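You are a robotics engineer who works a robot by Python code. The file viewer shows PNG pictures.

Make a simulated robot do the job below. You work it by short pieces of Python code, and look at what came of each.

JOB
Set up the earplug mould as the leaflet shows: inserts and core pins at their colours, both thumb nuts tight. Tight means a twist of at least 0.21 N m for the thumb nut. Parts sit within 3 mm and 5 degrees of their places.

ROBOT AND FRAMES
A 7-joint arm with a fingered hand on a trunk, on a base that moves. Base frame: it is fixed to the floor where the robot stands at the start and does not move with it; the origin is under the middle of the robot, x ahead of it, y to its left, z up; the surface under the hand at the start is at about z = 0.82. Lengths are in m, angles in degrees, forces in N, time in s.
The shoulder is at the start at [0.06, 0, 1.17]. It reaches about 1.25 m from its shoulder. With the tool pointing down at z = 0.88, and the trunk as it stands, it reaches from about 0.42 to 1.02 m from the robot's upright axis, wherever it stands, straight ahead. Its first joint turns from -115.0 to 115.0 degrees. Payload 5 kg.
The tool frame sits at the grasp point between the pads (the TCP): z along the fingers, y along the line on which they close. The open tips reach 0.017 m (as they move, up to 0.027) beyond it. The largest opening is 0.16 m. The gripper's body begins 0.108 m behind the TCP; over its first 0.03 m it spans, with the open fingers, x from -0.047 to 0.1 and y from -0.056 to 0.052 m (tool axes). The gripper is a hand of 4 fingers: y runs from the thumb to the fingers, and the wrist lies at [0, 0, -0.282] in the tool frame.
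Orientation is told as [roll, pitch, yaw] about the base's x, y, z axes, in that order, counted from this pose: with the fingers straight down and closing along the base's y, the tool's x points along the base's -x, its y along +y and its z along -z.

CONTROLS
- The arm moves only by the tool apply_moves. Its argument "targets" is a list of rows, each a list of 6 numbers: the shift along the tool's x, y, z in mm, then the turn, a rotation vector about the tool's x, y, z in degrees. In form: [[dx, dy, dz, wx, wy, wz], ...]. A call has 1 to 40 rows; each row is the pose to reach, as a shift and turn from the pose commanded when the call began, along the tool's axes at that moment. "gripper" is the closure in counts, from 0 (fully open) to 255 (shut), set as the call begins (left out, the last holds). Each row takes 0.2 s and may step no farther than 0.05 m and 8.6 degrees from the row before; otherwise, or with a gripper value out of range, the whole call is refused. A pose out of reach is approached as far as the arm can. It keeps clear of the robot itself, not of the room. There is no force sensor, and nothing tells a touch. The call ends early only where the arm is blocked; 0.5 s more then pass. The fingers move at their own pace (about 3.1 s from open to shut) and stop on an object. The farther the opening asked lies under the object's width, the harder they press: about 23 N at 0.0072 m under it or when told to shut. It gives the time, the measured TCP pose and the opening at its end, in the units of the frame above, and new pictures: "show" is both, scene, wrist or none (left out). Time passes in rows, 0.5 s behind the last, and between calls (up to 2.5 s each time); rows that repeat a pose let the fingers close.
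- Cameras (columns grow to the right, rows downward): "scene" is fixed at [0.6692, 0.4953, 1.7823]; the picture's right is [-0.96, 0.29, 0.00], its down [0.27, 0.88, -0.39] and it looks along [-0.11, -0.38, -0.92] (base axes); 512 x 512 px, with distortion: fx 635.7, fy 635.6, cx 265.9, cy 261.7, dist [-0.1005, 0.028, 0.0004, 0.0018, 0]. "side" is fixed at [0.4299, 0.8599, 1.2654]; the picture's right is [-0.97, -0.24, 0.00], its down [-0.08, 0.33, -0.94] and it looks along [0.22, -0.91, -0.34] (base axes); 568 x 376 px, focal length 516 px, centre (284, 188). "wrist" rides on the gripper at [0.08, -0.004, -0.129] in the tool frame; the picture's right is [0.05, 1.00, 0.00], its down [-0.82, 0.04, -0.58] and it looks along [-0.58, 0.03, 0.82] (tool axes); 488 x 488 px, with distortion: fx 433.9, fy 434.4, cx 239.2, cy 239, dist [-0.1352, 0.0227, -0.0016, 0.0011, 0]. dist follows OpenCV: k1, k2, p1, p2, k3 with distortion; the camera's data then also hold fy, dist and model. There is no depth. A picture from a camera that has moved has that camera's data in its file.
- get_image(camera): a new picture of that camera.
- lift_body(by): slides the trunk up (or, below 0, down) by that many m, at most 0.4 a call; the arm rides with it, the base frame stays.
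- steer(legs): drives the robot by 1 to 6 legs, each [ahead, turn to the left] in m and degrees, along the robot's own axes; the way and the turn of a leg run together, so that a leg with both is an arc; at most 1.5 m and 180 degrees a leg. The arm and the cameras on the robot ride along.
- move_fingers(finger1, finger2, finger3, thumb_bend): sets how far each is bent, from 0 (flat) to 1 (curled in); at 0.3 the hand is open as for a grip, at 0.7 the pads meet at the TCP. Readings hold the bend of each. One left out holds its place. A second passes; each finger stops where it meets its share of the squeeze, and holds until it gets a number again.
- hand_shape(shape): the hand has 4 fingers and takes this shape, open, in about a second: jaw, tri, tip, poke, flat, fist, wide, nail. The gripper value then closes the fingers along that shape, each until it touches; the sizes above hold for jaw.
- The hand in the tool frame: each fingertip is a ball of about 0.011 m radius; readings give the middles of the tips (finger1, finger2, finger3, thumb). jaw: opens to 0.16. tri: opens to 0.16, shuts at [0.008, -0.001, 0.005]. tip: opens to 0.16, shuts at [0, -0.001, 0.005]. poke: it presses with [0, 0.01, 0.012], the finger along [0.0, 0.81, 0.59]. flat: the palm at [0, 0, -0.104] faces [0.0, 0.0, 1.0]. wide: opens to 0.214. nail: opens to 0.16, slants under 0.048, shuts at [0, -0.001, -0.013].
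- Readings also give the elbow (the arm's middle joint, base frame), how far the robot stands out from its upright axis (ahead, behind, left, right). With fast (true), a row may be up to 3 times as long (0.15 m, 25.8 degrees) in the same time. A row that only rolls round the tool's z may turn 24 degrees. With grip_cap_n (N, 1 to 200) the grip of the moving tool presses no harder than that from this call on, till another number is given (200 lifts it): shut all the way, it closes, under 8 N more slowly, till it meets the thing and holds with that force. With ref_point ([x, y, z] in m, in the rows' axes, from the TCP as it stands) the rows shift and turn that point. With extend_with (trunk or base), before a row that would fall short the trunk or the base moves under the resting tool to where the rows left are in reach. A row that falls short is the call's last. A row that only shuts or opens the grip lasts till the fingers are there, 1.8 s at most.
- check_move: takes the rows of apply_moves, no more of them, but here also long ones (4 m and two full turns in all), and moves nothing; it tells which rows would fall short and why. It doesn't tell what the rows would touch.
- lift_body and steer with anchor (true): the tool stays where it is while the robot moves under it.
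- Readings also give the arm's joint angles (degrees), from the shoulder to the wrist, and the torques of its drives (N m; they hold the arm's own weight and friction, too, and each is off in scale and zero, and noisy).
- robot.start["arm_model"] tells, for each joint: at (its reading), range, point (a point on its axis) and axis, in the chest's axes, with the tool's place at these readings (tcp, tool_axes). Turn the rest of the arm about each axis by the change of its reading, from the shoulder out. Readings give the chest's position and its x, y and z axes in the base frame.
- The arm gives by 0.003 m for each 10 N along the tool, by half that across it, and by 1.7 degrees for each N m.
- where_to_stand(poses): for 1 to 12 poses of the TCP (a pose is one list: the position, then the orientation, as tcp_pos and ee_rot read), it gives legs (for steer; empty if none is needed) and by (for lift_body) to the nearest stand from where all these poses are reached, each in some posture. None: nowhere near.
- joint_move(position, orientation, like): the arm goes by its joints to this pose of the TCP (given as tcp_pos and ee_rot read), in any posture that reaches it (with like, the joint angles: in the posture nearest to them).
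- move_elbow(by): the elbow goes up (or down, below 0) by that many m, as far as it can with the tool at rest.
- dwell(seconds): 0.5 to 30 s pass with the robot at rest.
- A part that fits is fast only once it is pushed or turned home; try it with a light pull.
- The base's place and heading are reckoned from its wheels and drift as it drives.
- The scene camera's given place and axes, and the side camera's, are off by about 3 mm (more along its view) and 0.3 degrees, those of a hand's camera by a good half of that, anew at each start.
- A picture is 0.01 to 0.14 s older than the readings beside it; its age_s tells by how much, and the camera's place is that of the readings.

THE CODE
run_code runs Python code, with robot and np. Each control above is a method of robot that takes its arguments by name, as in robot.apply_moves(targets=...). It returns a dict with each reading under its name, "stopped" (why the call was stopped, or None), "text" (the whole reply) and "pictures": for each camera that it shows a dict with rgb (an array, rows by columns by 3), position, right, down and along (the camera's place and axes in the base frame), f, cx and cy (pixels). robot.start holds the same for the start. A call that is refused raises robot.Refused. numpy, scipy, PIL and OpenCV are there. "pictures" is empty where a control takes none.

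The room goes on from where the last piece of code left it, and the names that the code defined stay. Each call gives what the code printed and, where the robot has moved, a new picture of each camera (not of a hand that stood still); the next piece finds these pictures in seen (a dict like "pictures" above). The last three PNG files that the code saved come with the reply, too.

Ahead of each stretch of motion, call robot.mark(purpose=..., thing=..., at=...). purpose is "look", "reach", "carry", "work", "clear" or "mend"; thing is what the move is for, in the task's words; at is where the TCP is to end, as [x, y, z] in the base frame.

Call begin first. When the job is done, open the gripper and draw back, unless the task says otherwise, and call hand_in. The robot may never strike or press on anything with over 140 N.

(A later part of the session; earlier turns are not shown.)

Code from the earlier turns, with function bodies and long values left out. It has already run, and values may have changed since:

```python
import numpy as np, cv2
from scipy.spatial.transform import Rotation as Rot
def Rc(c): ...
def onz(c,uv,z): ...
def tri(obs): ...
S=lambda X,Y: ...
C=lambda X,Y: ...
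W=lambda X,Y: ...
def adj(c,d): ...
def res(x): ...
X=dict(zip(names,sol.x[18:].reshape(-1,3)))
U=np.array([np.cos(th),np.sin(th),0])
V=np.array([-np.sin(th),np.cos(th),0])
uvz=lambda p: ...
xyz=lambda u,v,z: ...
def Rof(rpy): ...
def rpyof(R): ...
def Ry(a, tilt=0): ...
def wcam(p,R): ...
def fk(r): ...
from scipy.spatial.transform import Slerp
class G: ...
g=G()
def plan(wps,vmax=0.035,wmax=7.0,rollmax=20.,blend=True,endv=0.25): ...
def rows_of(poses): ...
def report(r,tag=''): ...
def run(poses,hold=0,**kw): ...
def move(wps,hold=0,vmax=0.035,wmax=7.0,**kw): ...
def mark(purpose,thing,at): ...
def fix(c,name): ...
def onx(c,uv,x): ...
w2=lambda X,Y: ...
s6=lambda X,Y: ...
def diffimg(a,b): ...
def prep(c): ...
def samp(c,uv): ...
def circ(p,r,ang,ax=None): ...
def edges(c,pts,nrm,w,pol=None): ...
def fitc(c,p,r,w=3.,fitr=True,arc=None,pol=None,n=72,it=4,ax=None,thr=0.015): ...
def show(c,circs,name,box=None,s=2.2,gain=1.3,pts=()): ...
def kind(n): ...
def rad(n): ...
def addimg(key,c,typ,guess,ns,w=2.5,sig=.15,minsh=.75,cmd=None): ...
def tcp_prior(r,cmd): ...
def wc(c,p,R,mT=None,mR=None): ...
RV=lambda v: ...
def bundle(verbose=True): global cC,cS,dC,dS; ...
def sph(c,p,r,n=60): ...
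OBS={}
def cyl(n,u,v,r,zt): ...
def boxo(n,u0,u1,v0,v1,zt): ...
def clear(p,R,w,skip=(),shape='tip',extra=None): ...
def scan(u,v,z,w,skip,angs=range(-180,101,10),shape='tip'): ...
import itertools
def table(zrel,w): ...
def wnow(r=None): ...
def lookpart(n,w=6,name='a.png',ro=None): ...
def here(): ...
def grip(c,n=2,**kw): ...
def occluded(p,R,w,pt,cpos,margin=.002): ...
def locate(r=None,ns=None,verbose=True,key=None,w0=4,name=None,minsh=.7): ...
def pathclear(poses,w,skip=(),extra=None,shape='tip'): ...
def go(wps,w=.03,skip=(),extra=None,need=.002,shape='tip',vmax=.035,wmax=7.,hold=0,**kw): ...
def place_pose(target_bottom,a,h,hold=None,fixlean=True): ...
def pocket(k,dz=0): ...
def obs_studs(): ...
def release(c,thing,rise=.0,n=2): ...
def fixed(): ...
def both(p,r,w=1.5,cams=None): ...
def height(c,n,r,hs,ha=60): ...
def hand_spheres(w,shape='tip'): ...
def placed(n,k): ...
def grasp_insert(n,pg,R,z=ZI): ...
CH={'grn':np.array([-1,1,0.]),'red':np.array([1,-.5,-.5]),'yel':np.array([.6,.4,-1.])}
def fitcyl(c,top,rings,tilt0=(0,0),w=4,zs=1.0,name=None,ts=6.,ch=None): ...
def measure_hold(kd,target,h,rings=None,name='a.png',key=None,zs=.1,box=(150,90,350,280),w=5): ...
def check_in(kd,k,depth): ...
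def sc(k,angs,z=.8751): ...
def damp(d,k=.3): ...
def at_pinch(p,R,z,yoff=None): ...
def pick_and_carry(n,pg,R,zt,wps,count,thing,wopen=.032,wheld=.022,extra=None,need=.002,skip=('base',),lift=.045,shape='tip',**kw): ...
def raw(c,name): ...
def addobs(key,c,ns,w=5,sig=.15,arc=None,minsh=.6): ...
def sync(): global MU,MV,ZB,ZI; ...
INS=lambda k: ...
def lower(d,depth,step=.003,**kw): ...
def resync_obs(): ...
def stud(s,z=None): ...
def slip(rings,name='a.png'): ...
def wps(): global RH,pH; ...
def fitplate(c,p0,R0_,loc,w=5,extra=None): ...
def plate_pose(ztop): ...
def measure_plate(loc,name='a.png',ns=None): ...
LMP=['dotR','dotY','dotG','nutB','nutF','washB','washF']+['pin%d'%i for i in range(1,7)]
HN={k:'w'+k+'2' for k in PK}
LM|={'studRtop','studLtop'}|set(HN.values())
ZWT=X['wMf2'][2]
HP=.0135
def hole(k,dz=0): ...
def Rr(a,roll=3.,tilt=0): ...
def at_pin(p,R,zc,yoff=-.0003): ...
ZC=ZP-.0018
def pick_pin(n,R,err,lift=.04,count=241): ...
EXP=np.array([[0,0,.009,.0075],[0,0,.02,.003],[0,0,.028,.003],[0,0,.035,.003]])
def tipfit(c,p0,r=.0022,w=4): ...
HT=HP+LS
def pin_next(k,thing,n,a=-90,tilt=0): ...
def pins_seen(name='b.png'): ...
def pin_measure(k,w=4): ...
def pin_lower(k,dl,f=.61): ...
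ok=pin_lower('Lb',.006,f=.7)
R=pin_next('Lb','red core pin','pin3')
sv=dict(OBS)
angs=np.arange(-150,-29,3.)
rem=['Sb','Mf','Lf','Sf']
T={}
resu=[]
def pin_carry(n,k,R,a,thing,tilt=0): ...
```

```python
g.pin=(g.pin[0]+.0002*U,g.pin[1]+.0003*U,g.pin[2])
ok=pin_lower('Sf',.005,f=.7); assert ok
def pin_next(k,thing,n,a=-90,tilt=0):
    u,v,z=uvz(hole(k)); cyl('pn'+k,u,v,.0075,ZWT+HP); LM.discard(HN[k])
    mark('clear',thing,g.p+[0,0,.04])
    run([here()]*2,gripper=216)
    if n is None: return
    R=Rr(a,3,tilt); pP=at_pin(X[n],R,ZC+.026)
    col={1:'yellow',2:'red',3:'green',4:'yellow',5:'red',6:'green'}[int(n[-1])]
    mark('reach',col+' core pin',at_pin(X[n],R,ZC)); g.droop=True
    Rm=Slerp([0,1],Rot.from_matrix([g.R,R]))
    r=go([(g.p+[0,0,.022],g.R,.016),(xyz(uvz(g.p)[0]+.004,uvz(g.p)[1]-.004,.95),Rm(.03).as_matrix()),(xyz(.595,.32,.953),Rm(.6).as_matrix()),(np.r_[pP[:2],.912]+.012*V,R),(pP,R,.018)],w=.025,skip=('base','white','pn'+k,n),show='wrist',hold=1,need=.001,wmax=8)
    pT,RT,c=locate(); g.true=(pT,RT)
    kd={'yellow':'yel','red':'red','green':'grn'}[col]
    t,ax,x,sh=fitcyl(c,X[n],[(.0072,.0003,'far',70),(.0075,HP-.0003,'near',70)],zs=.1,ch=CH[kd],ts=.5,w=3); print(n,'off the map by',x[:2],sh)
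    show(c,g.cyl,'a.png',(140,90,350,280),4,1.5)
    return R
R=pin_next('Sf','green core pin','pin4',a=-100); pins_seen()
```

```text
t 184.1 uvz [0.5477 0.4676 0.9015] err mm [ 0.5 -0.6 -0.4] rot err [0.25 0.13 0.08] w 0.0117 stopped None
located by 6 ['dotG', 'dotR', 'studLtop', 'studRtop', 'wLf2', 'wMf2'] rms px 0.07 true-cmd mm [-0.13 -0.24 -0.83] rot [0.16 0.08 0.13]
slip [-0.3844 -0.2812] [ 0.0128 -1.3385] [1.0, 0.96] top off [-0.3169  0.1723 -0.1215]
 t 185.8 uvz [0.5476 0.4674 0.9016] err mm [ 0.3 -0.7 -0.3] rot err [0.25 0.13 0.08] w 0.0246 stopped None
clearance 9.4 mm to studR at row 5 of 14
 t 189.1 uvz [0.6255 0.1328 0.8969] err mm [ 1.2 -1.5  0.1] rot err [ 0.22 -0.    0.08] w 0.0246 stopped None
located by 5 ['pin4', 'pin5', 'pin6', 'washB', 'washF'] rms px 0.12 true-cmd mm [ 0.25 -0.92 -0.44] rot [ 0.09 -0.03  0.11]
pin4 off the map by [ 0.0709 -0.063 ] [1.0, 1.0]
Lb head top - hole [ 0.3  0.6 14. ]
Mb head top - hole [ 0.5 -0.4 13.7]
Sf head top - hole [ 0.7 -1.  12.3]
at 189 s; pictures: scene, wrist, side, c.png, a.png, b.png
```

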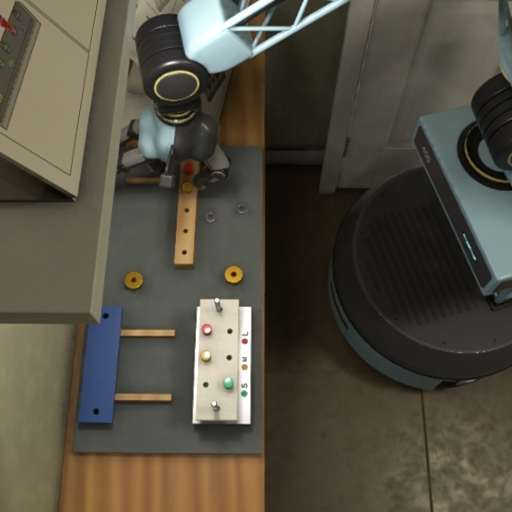

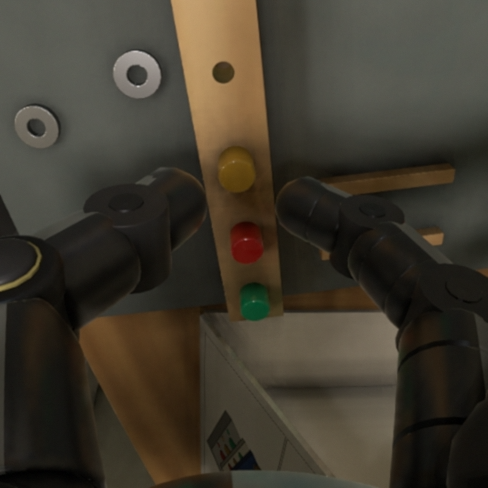

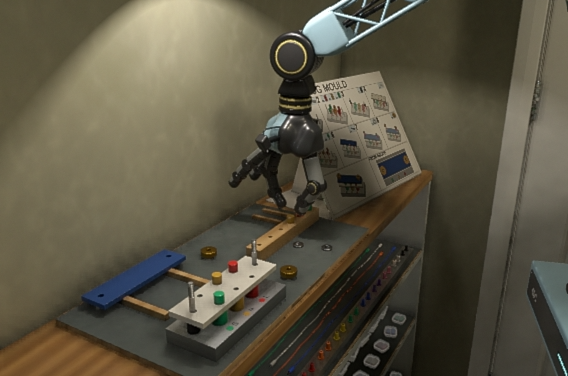

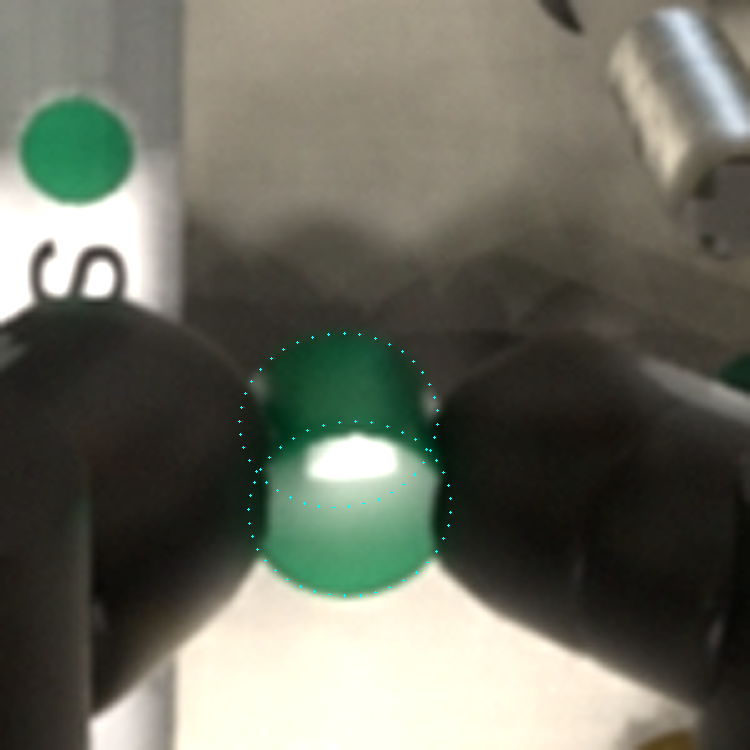

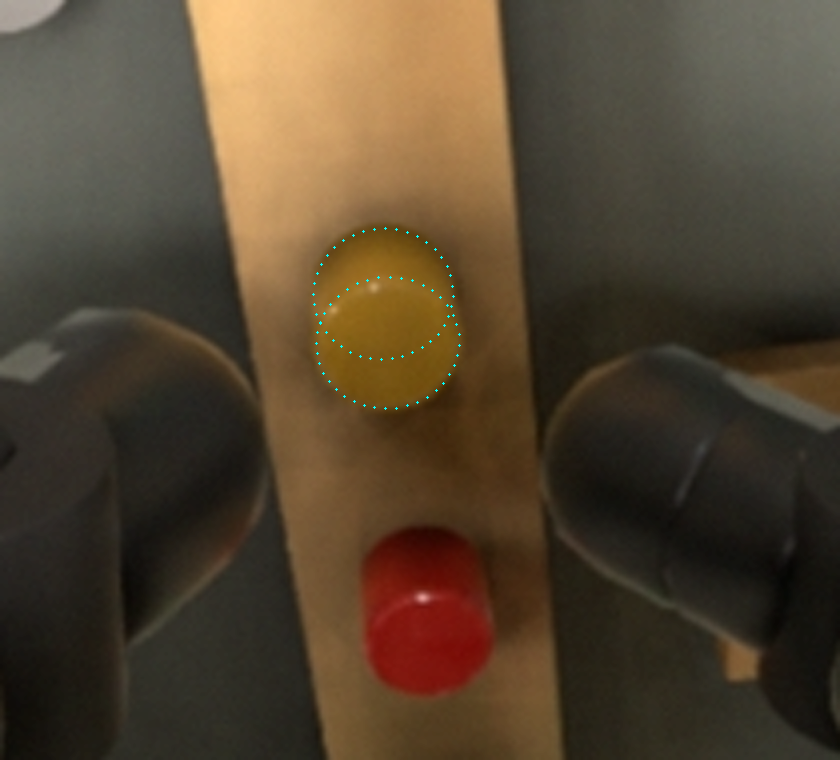

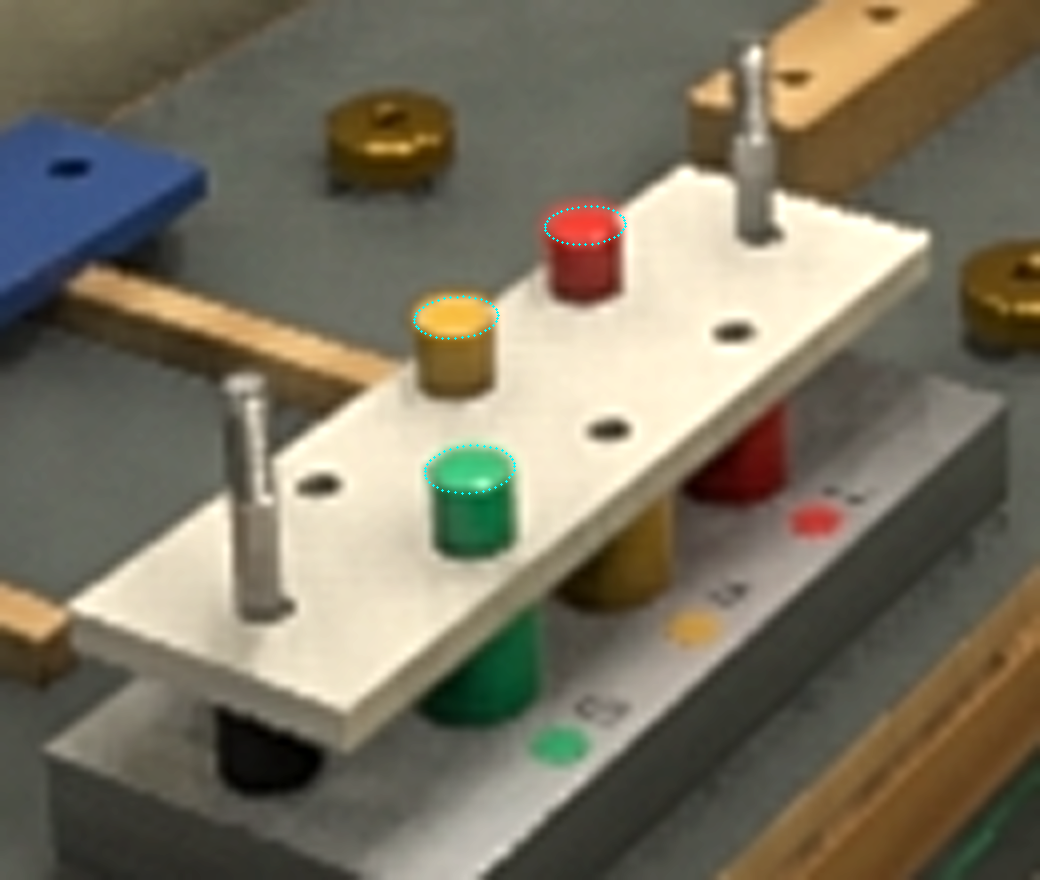

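```python
pin_carry('pin4','Mf',R,-135,'yellow core pin'); pin_measure('Mf');
```

```text
t 190.4 uvz [0.6244 0.136  0.8714] err mm [0.3 1.  0.6] rot err [ 0.09 -0.04  0.08] w 0.0246 stopped None
clearance 5.0 mm to white at row 10 of 15
 t 194.9 uvz [0.5476 0.427  0.9225] err mm [ 0.6 -0.8 -0.7] rot err [0.22 0.23 0.18] w 0.0111 stopped None
located by 1 ['wMf2'] rms px 0.02 true-cmd mm [ 0.14  0.39 -0.57] rot [0.12 0.11 0.09]
head [-0.3701  0.0003 -0.0002  0.1701  1.863 ] [1.0, 0.93] tip share 0.7843137254901961 tip - hole [-0.7418 -0.3814  4.4338] top - hole [-0.2379  0.3976 39.9336] lean [0.813  1.2567]
at 195 s; pictures: scene, wrist, side, a.png
```

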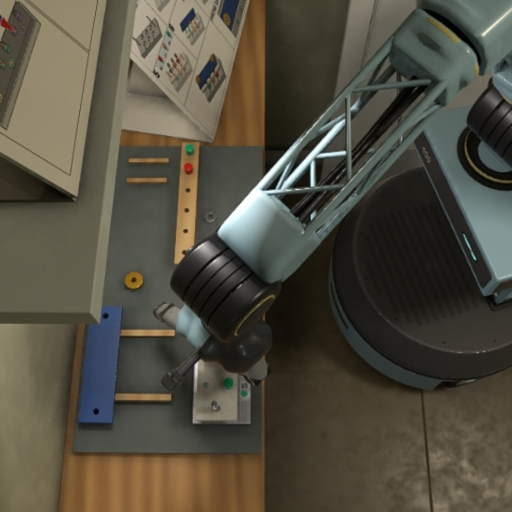

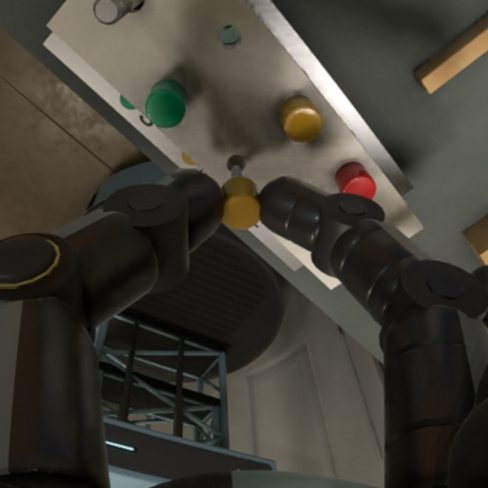

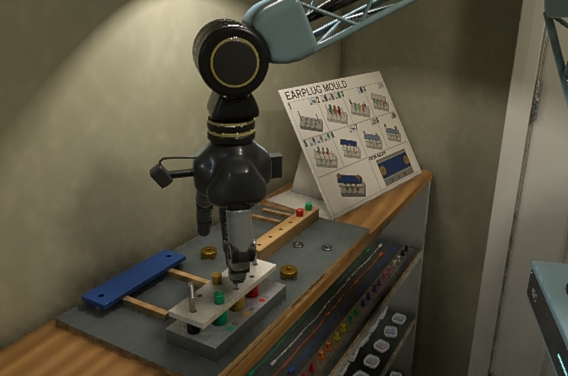

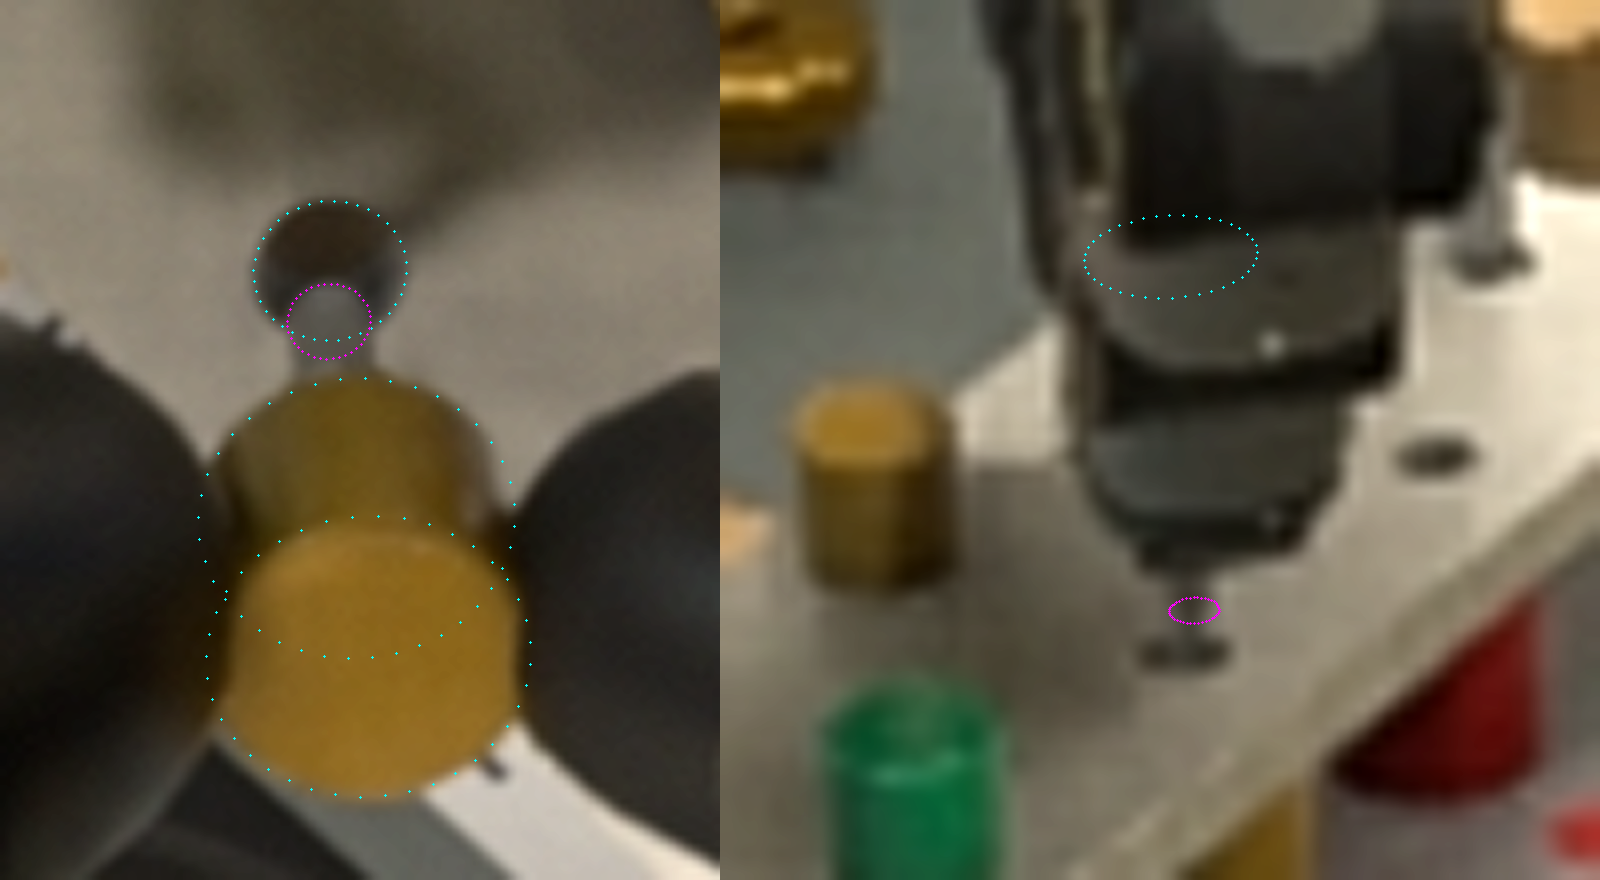

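```python
ok=pin_lower('Mf',.0062,f=.65); assert ok
R=pin_next('Mf','yellow core pin','pin5',a=-85); pins_seen()
```

```text
t 196.8 uvz [0.5472 0.4267 0.902 ] err mm [-0.3 -1.3 -0.8] rot err [0.26 0.14 0.08] w 0.0108 stopped None
located by 1 ['studLtop'] rms px 0.01 true-cmd mm [ 0.03 -0.   -0.43] rot [0.13 0.07 0.04]
slip [ 0.1913 -0.3772] [ 0.2575 -2.233 ] [0.87, 1.0] top off [ 0.449  -0.1498 -0.0304]
 t 198.2 uvz [0.5472 0.4266 0.9022] err mm [-0.4 -1.5 -0.6] rot err [0.26 0.14 0.08] w 0.0238 stopped None
clearance 6.2 mm to pnMb at row 0 of 14
 t 201.5 uvz [0.6255 0.0963 0.8961] err mm [ 1.1 -0.  -0.7] rot err [-0.02 -0.1  -0.22] w 0.0233 stopped None
located by 2 ['pin5', 'pin6'] rms px 0.11 true-cmd mm [ 0.72 -0.47 -0.36] rot [-0.01 -0.05 -0.1 ]
pin5 off the map by [-0.1074  0.1087] [1.0, 0.72]
Lb head top - hole [ 0.3  0.6 14. ]
Mb head top - hole [ 0.6 -0.5 13.7]
Mf head top - hole [ 1.  -1.3 12.3]
Sf head top - hole [ 0.7 -1.1 12.3]
at 202 s; pictures: scene, wrist, side, c.png, a.png, b.png
```

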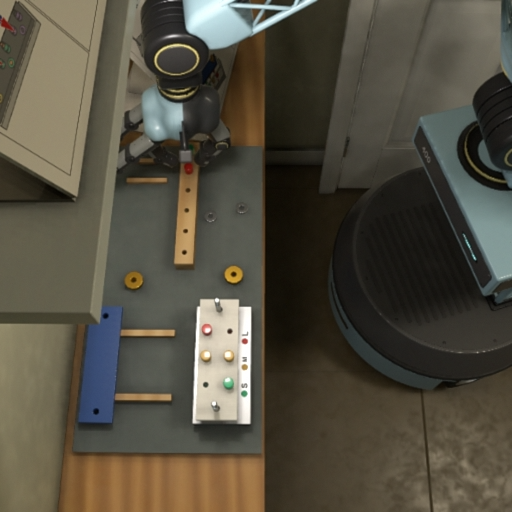

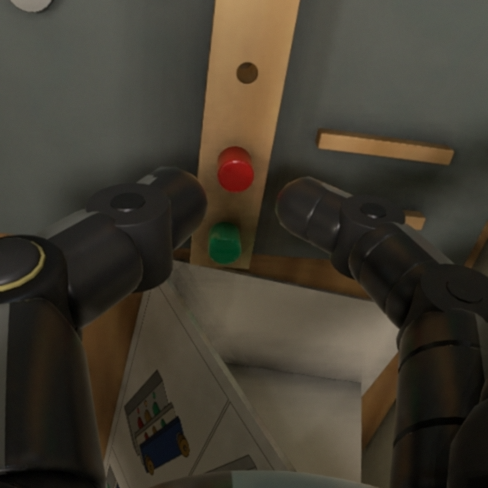

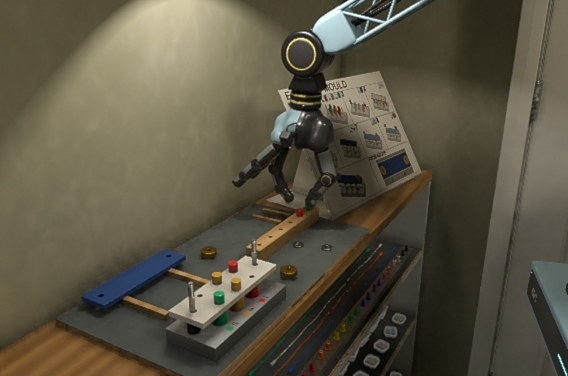

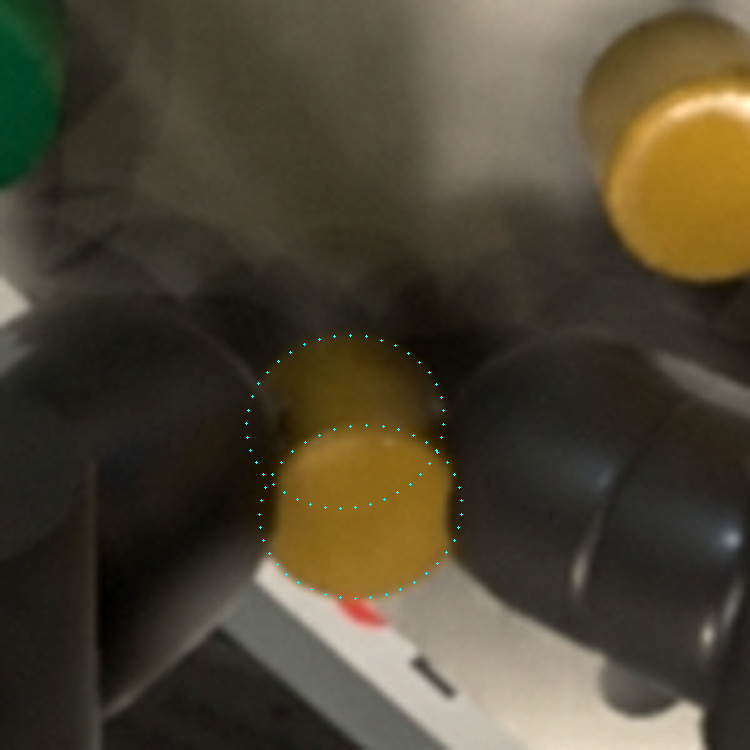

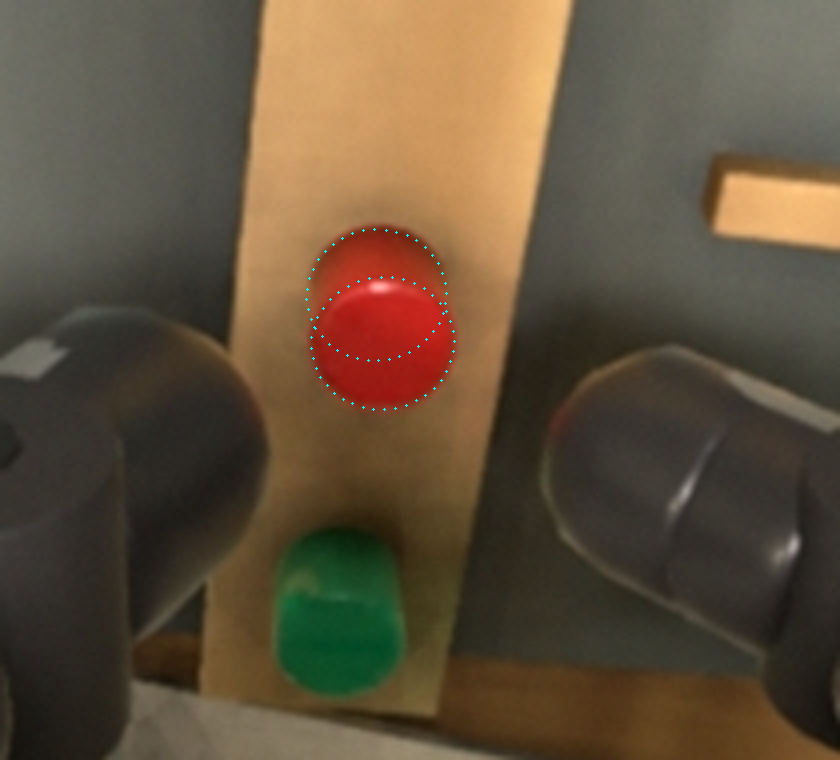

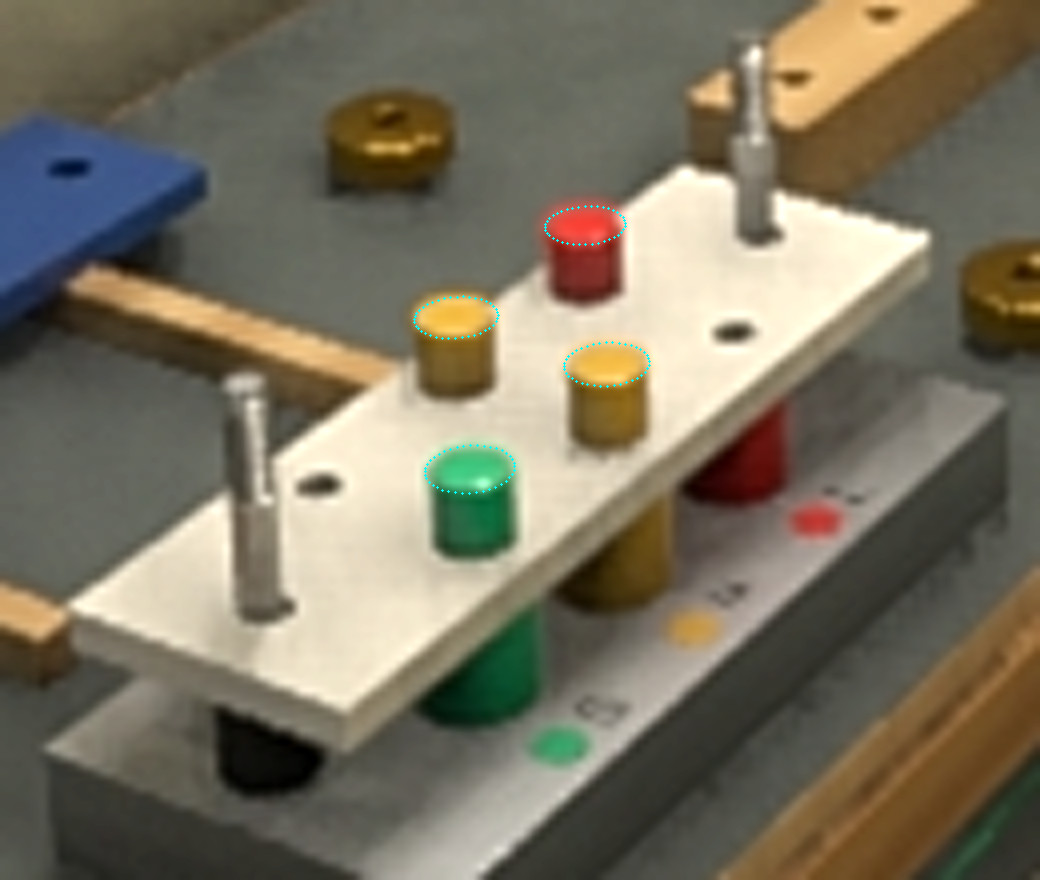

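```python
pin_carry('pin5','Lf',R,-43,'red core pin'); pin_measure('Lf');
```

```text
t 202.7 uvz [0.624  0.0955 0.8719] err mm [ 0.2 -1.1  1.1] rot err [-0.12 -0.08 -0.22] w 0.0233 stopped None
clearance 4.2 mm to studR at row 8 of 16
 t 207.3 uvz [0.5461 0.3898 0.924 ] err mm [-0.9  2.3  0.8] rot err [ 0.17  0.1  -0.32] w 0.0115 stopped None
located by 6 ['dotR', 'dotY', 'nutB', 'studRtop', 'wLf2', 'wSb2'] rms px 0.13 true-cmd mm [0.21 0.18 0.08] rot [ 0.13  0.1  -0.19]
head [ 0.5163  0.1738  0.0007  0.1853 -0.0847] [1.0, 0.86] tip share 0.5686274509803921 tip - hole [0.579  1.0677 5.0821] top - hole [ 0.7175  0.3574 40.582 ] lean [ 0.2235 -1.1462]
at 207 s; pictures: scene, wrist, side, a.png
```

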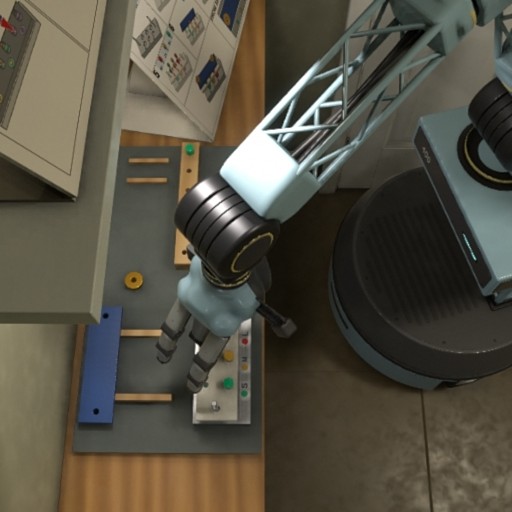

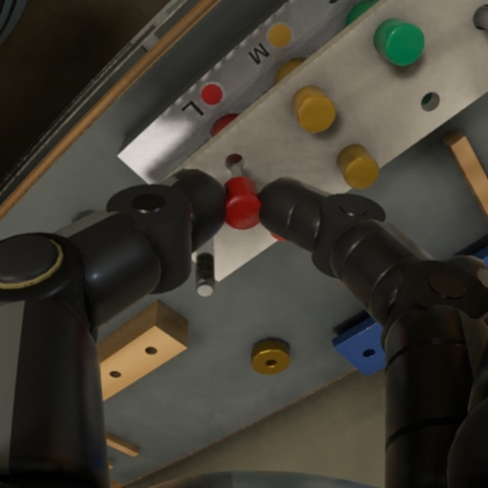

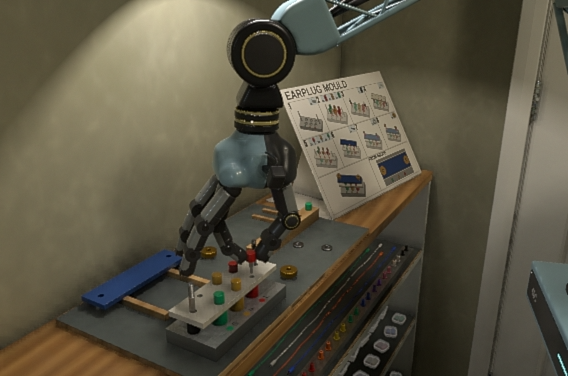

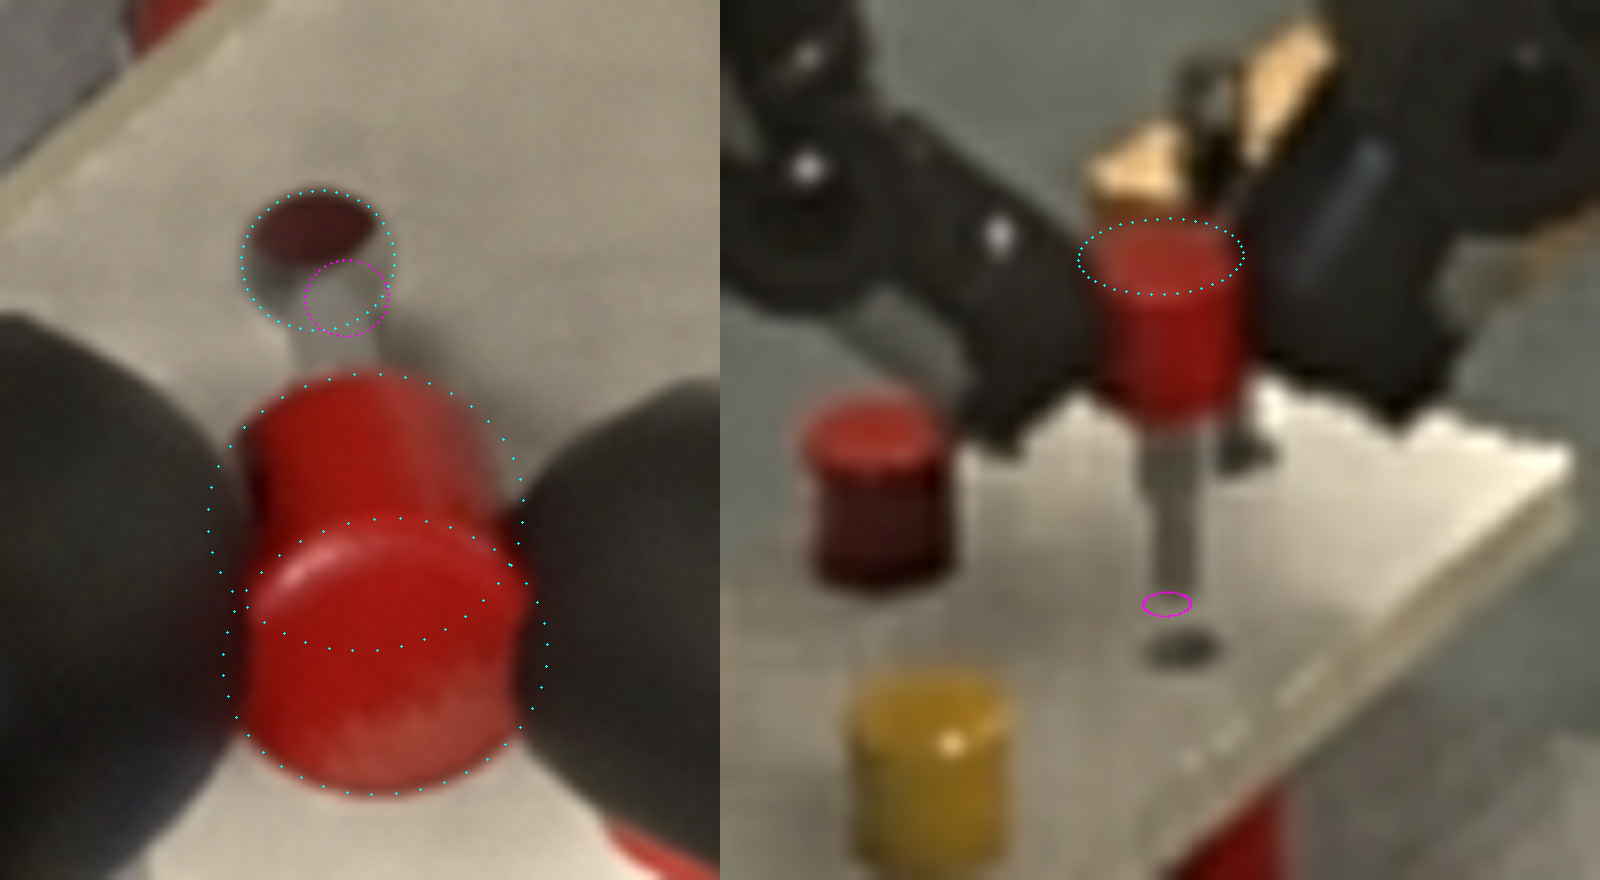

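```python
t,tp,ax=g.pin
tp=onz(g.cam,(195+331/8-.5,130+311/8-.5),tp[2]); print(uvz(tp-hole('Lf'))*1e3)
g.pin=(t,tp,(t-tp)/np.linalg.norm(t-tp))
ok=pin_lower('Lf',.0062,f=.65); assert ok
R=pin_next('Lf','red core pin','pin6',a=-72,tilt=5); pins_seen()
```

```text
[ 0.5585 -0.0266  5.0821]
 t 209.0 uvz [0.5464 0.3884 0.9032] err mm [-0.   1.   0.8] rot err [ 0.21  0.24 -0.32] w 0.0115 stopped None
located by 5 ['dotR', 'dotY', 'nutB', 'studRtop', 'wSb2'] rms px 0.11 true-cmd mm [0.05 0.23 0.65] rot [ 0.16  0.14 -0.2 ]
slip [ 0.4089 -0.0607] [ 3.3502 -0.0824] [1.0, 0.96] top off [0.4117 0.2901 0.6004]
 t 210.7 uvz [0.5462 0.3883 0.9036] err mm [-0.2  0.9  1.2] rot err [ 0.17  0.1  -0.32] w 0.025 stopped None
clearance 7.4 mm to pnLb at row 0 of 14
 t 214.1 uvz [0.6238 0.0585 0.8971] err mm [-0.4 -0.3  0.4] rot err [-0.1  -0.1   0.19] w 0.025 stopped None
located by 1 ['pin6'] rms px 0.03 true-cmd mm [0.09 0.23 0.05] rot [-0.05 -0.05  0.1 ]
pin6 off the map by [ 0.0461 -0.2952] [1.0, 1.0]
Lb head top - hole [ 0.2  0.6 14. ]
Lf head top - hole [ 0.5  0.3 13.1]
Mb head top - hole [ 0.6 -0.5 13.6]
Mf head top - hole [ 0.9 -1.3 12.3]
Sf head top - hole [ 0.7 -1.1 12.3]
at 214 s; pictures: scene, wrist, side, c.png, a.png, b.png
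```

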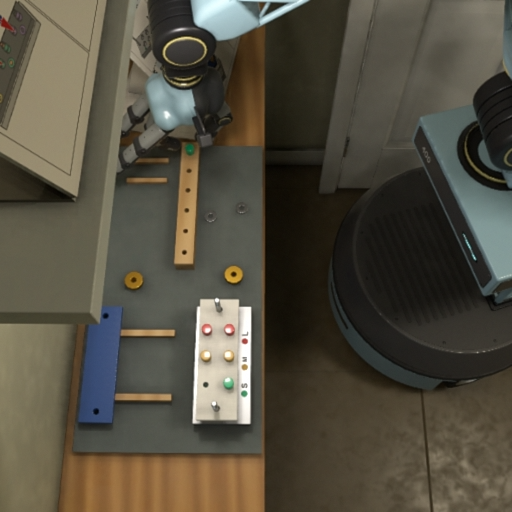

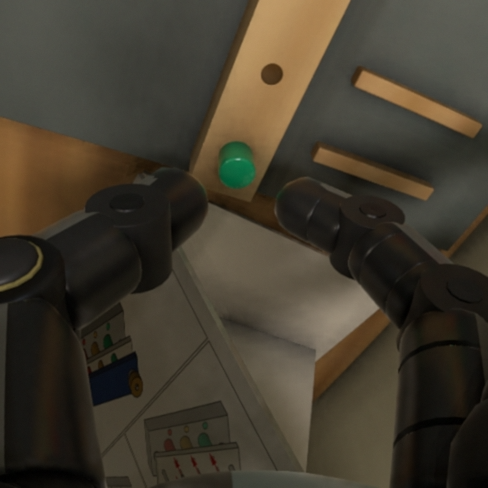

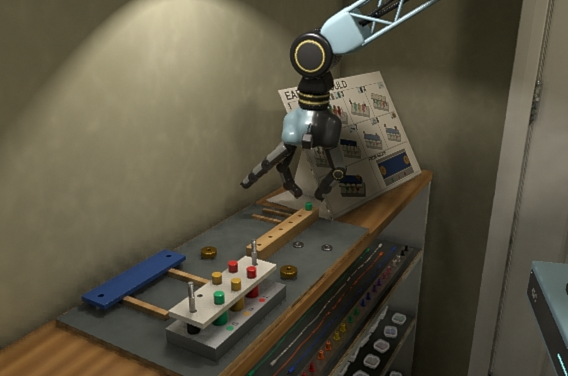

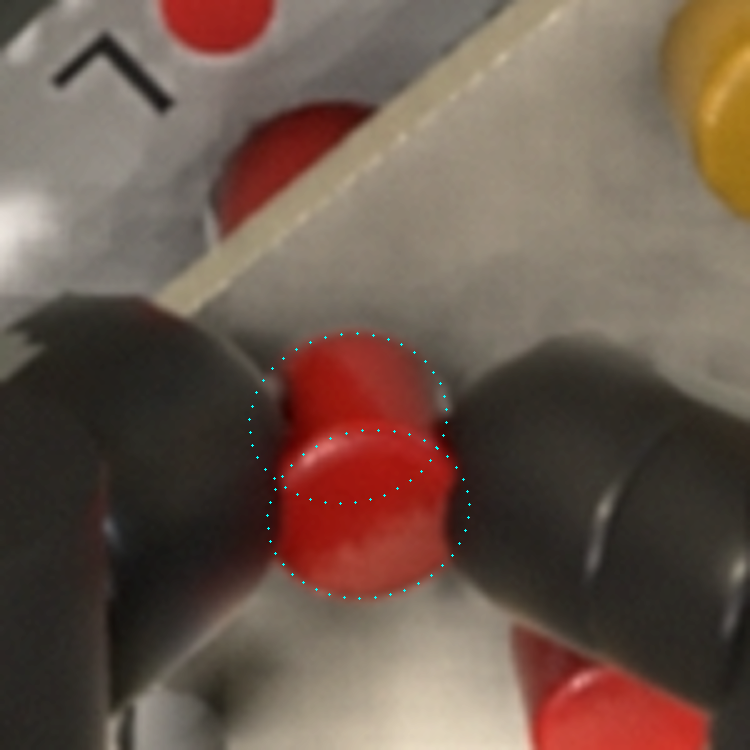

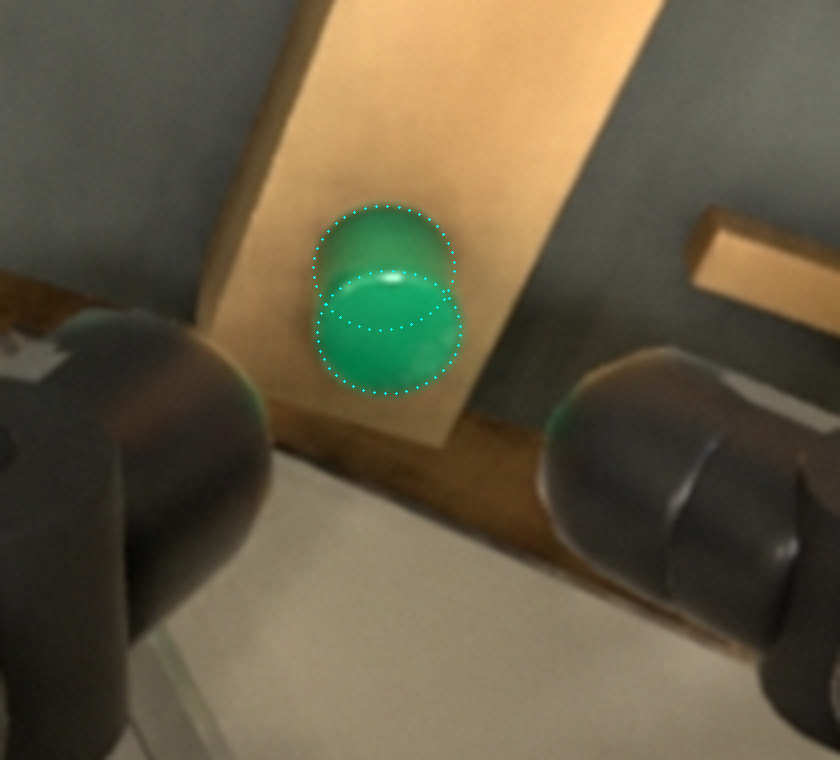

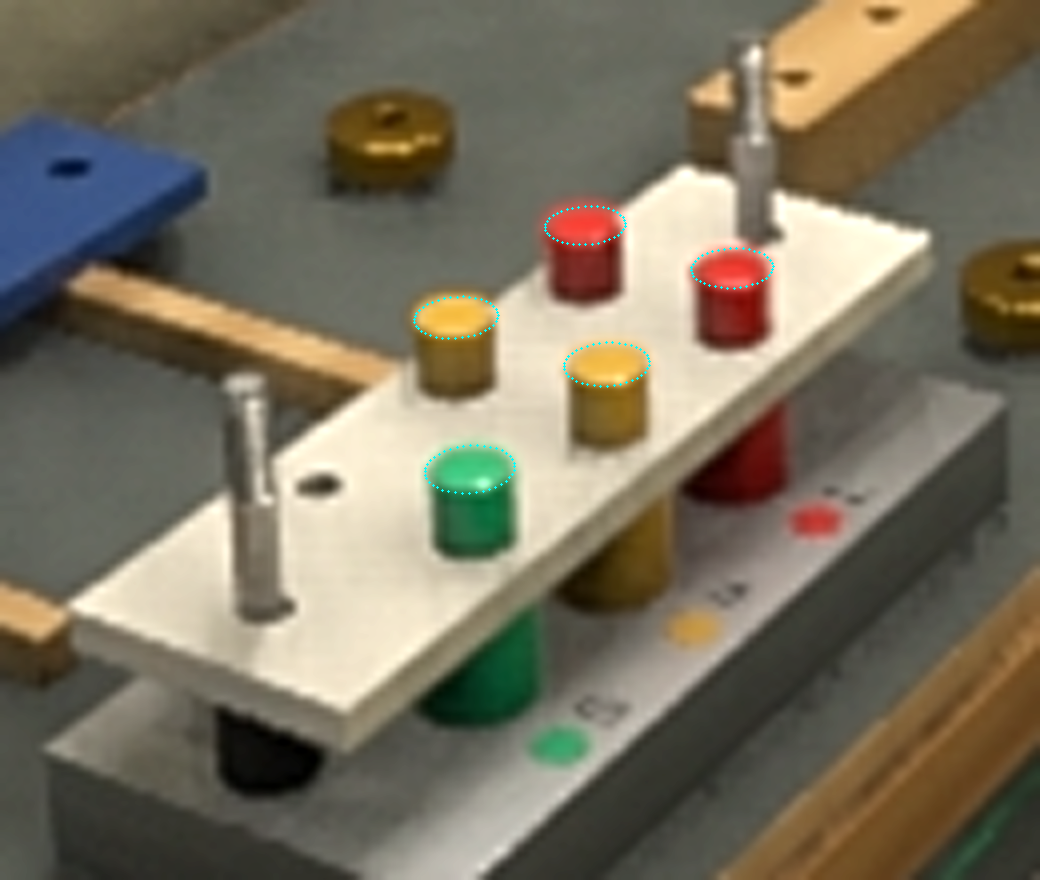

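```python
print(uvz(g.p), LMP, list(LM.keys()) if isinstance(LM,dict) else LM)
print(list(OBS.keys()))
```

```text
[0.6242 0.0588 0.8967] ['dotR', 'dotY', 'dotG', 'nutB', 'nutF', 'washB', 'washF', 'pin1', 'pin2', 'pin3', 'pin4', 'pin5', 'pin6'] {'dotG', 'pin6', 'dotR', 'nutB', 'studLtop', 'washB', 'nutF', 'washF', 'wSb2', 'dotY', 'studRtop'}
['nutB', 'nutF', 'washB', 'washF', 'pin6', 'studR', 'studL', 'base', 'blue', 'rack', 'wall', 'white', 'bars', 'pnMb', 'pnLb', 'pnSf', 'pnMf', 'pnLf']
at 214 s; pictures: none, as the robot has not moved
```

```python
pin_carry('pin6','Sb',R,-39,'green core pin',tilt=5); _=pin_measure('Sb')
```

```text
t 215.3 uvz [0.6244 0.0586 0.8698] err mm [ 0.2 -0.1 -0.9] rot err [-0.1  -0.1   0.19] w 0.0251 stopped None
clearance 5.1 mm to white at row 13 of 18
 t 220.3 uvz [0.5794 0.4681 0.9229] err mm [-0.2  0.4 -0.3] rot err [-0.19  0.11  0.13] w 0.0137 stopped None
located by 5 ['dotG', 'dotR', 'dotY', 'nutB', 'wSb2'] rms px 0.09 true-cmd mm [-0.52  0.66  0.26] rot [-0.11  0.13  0.19]
head [-0.3167 -0.3338  0.0021  3.1127  0.0835] [1.0, 0.82] tip share 0.7450980392156863 tip - hole [-1.3503 -0.1032  5.266 ] top - hole [-0.8379  0.3267 40.7659] lean [0.8269 0.6938]
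at 220 s; pictures: scene, wrist, side, a.png
```

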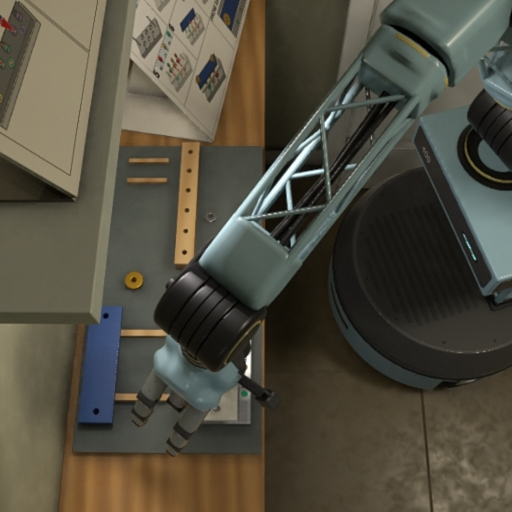

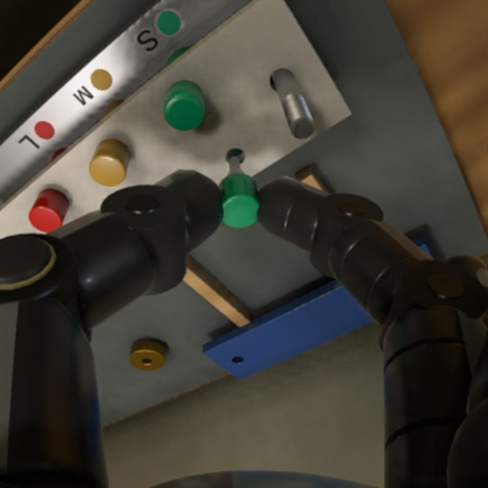

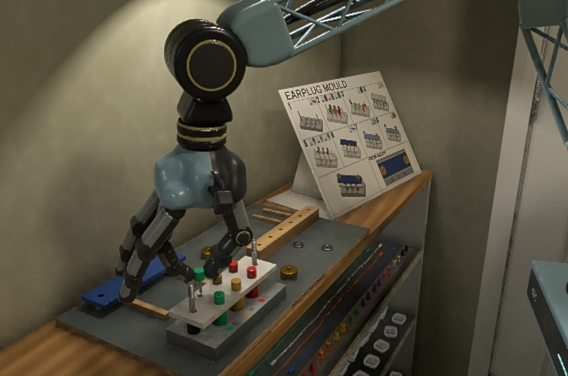

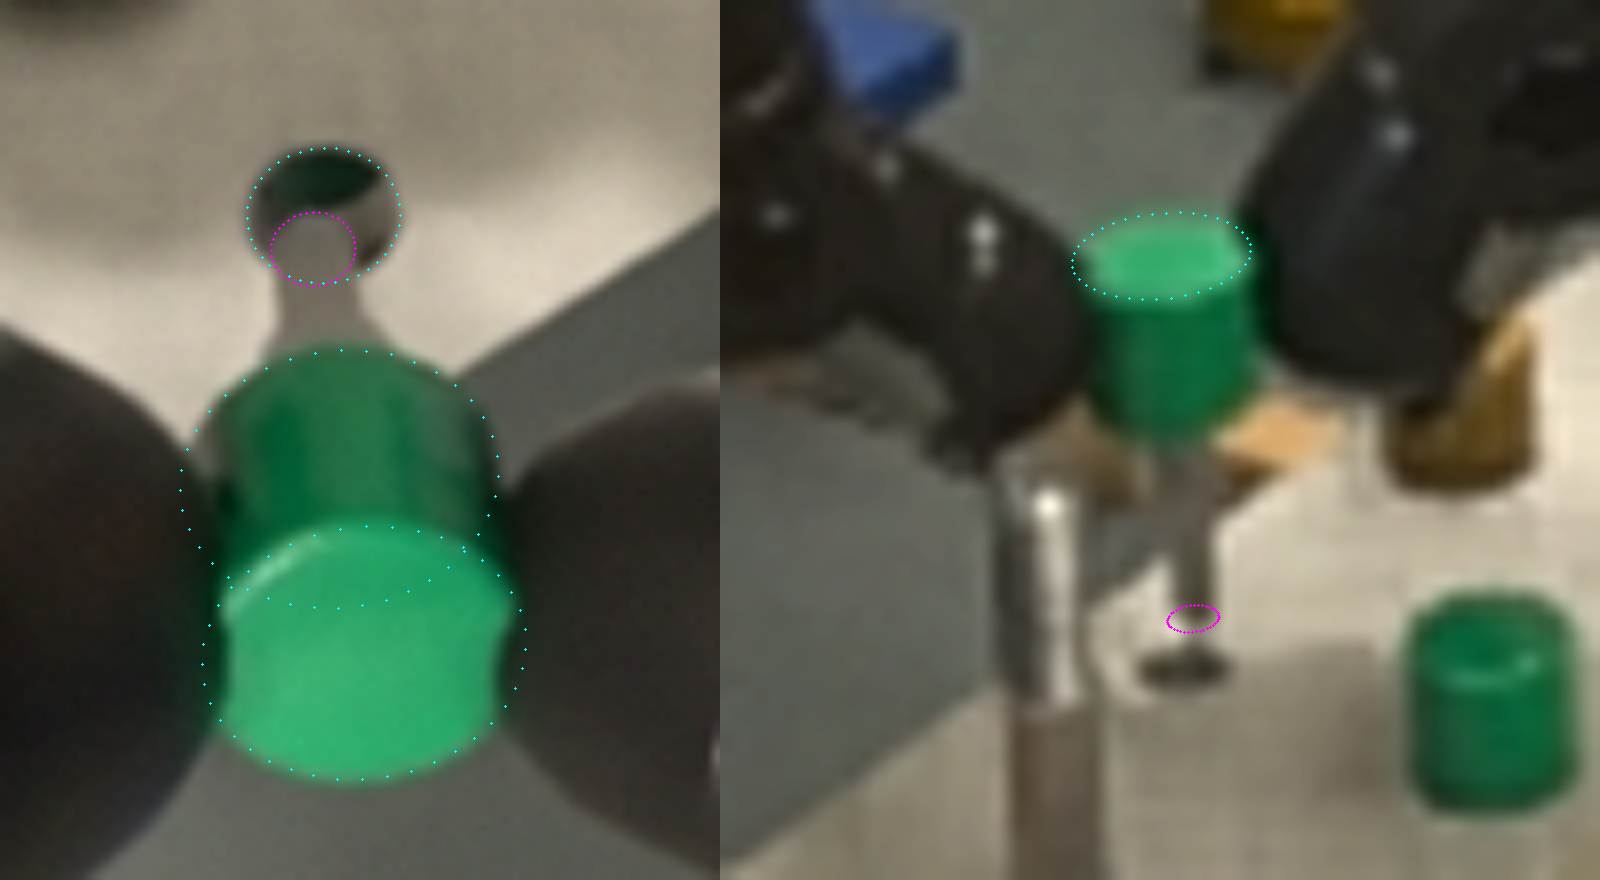

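```python
ok=pin_lower('Sb',.0065,f=.65); print(ok)
```

```text
t 222.1 uvz [0.5807 0.4695 0.9025] err mm [-0.   1.7 -0. ] rot err [-0.11  0.16  0.13] w 0.0137 stopped None
located by 3 ['dotG', 'dotR', 'dotY'] rms px 0.05 true-cmd mm [-0.57 -0.04 -0.3 ] rot [-0.06  0.08  0.13]
slip [0.3115 0.1206] [ 4.5544 -0.0969] [1.0, 1.0] top off [ 0.4362 -0.1022 -0.4811]
True
at 222 s; pictures: scene, wrist, side, c.png
```

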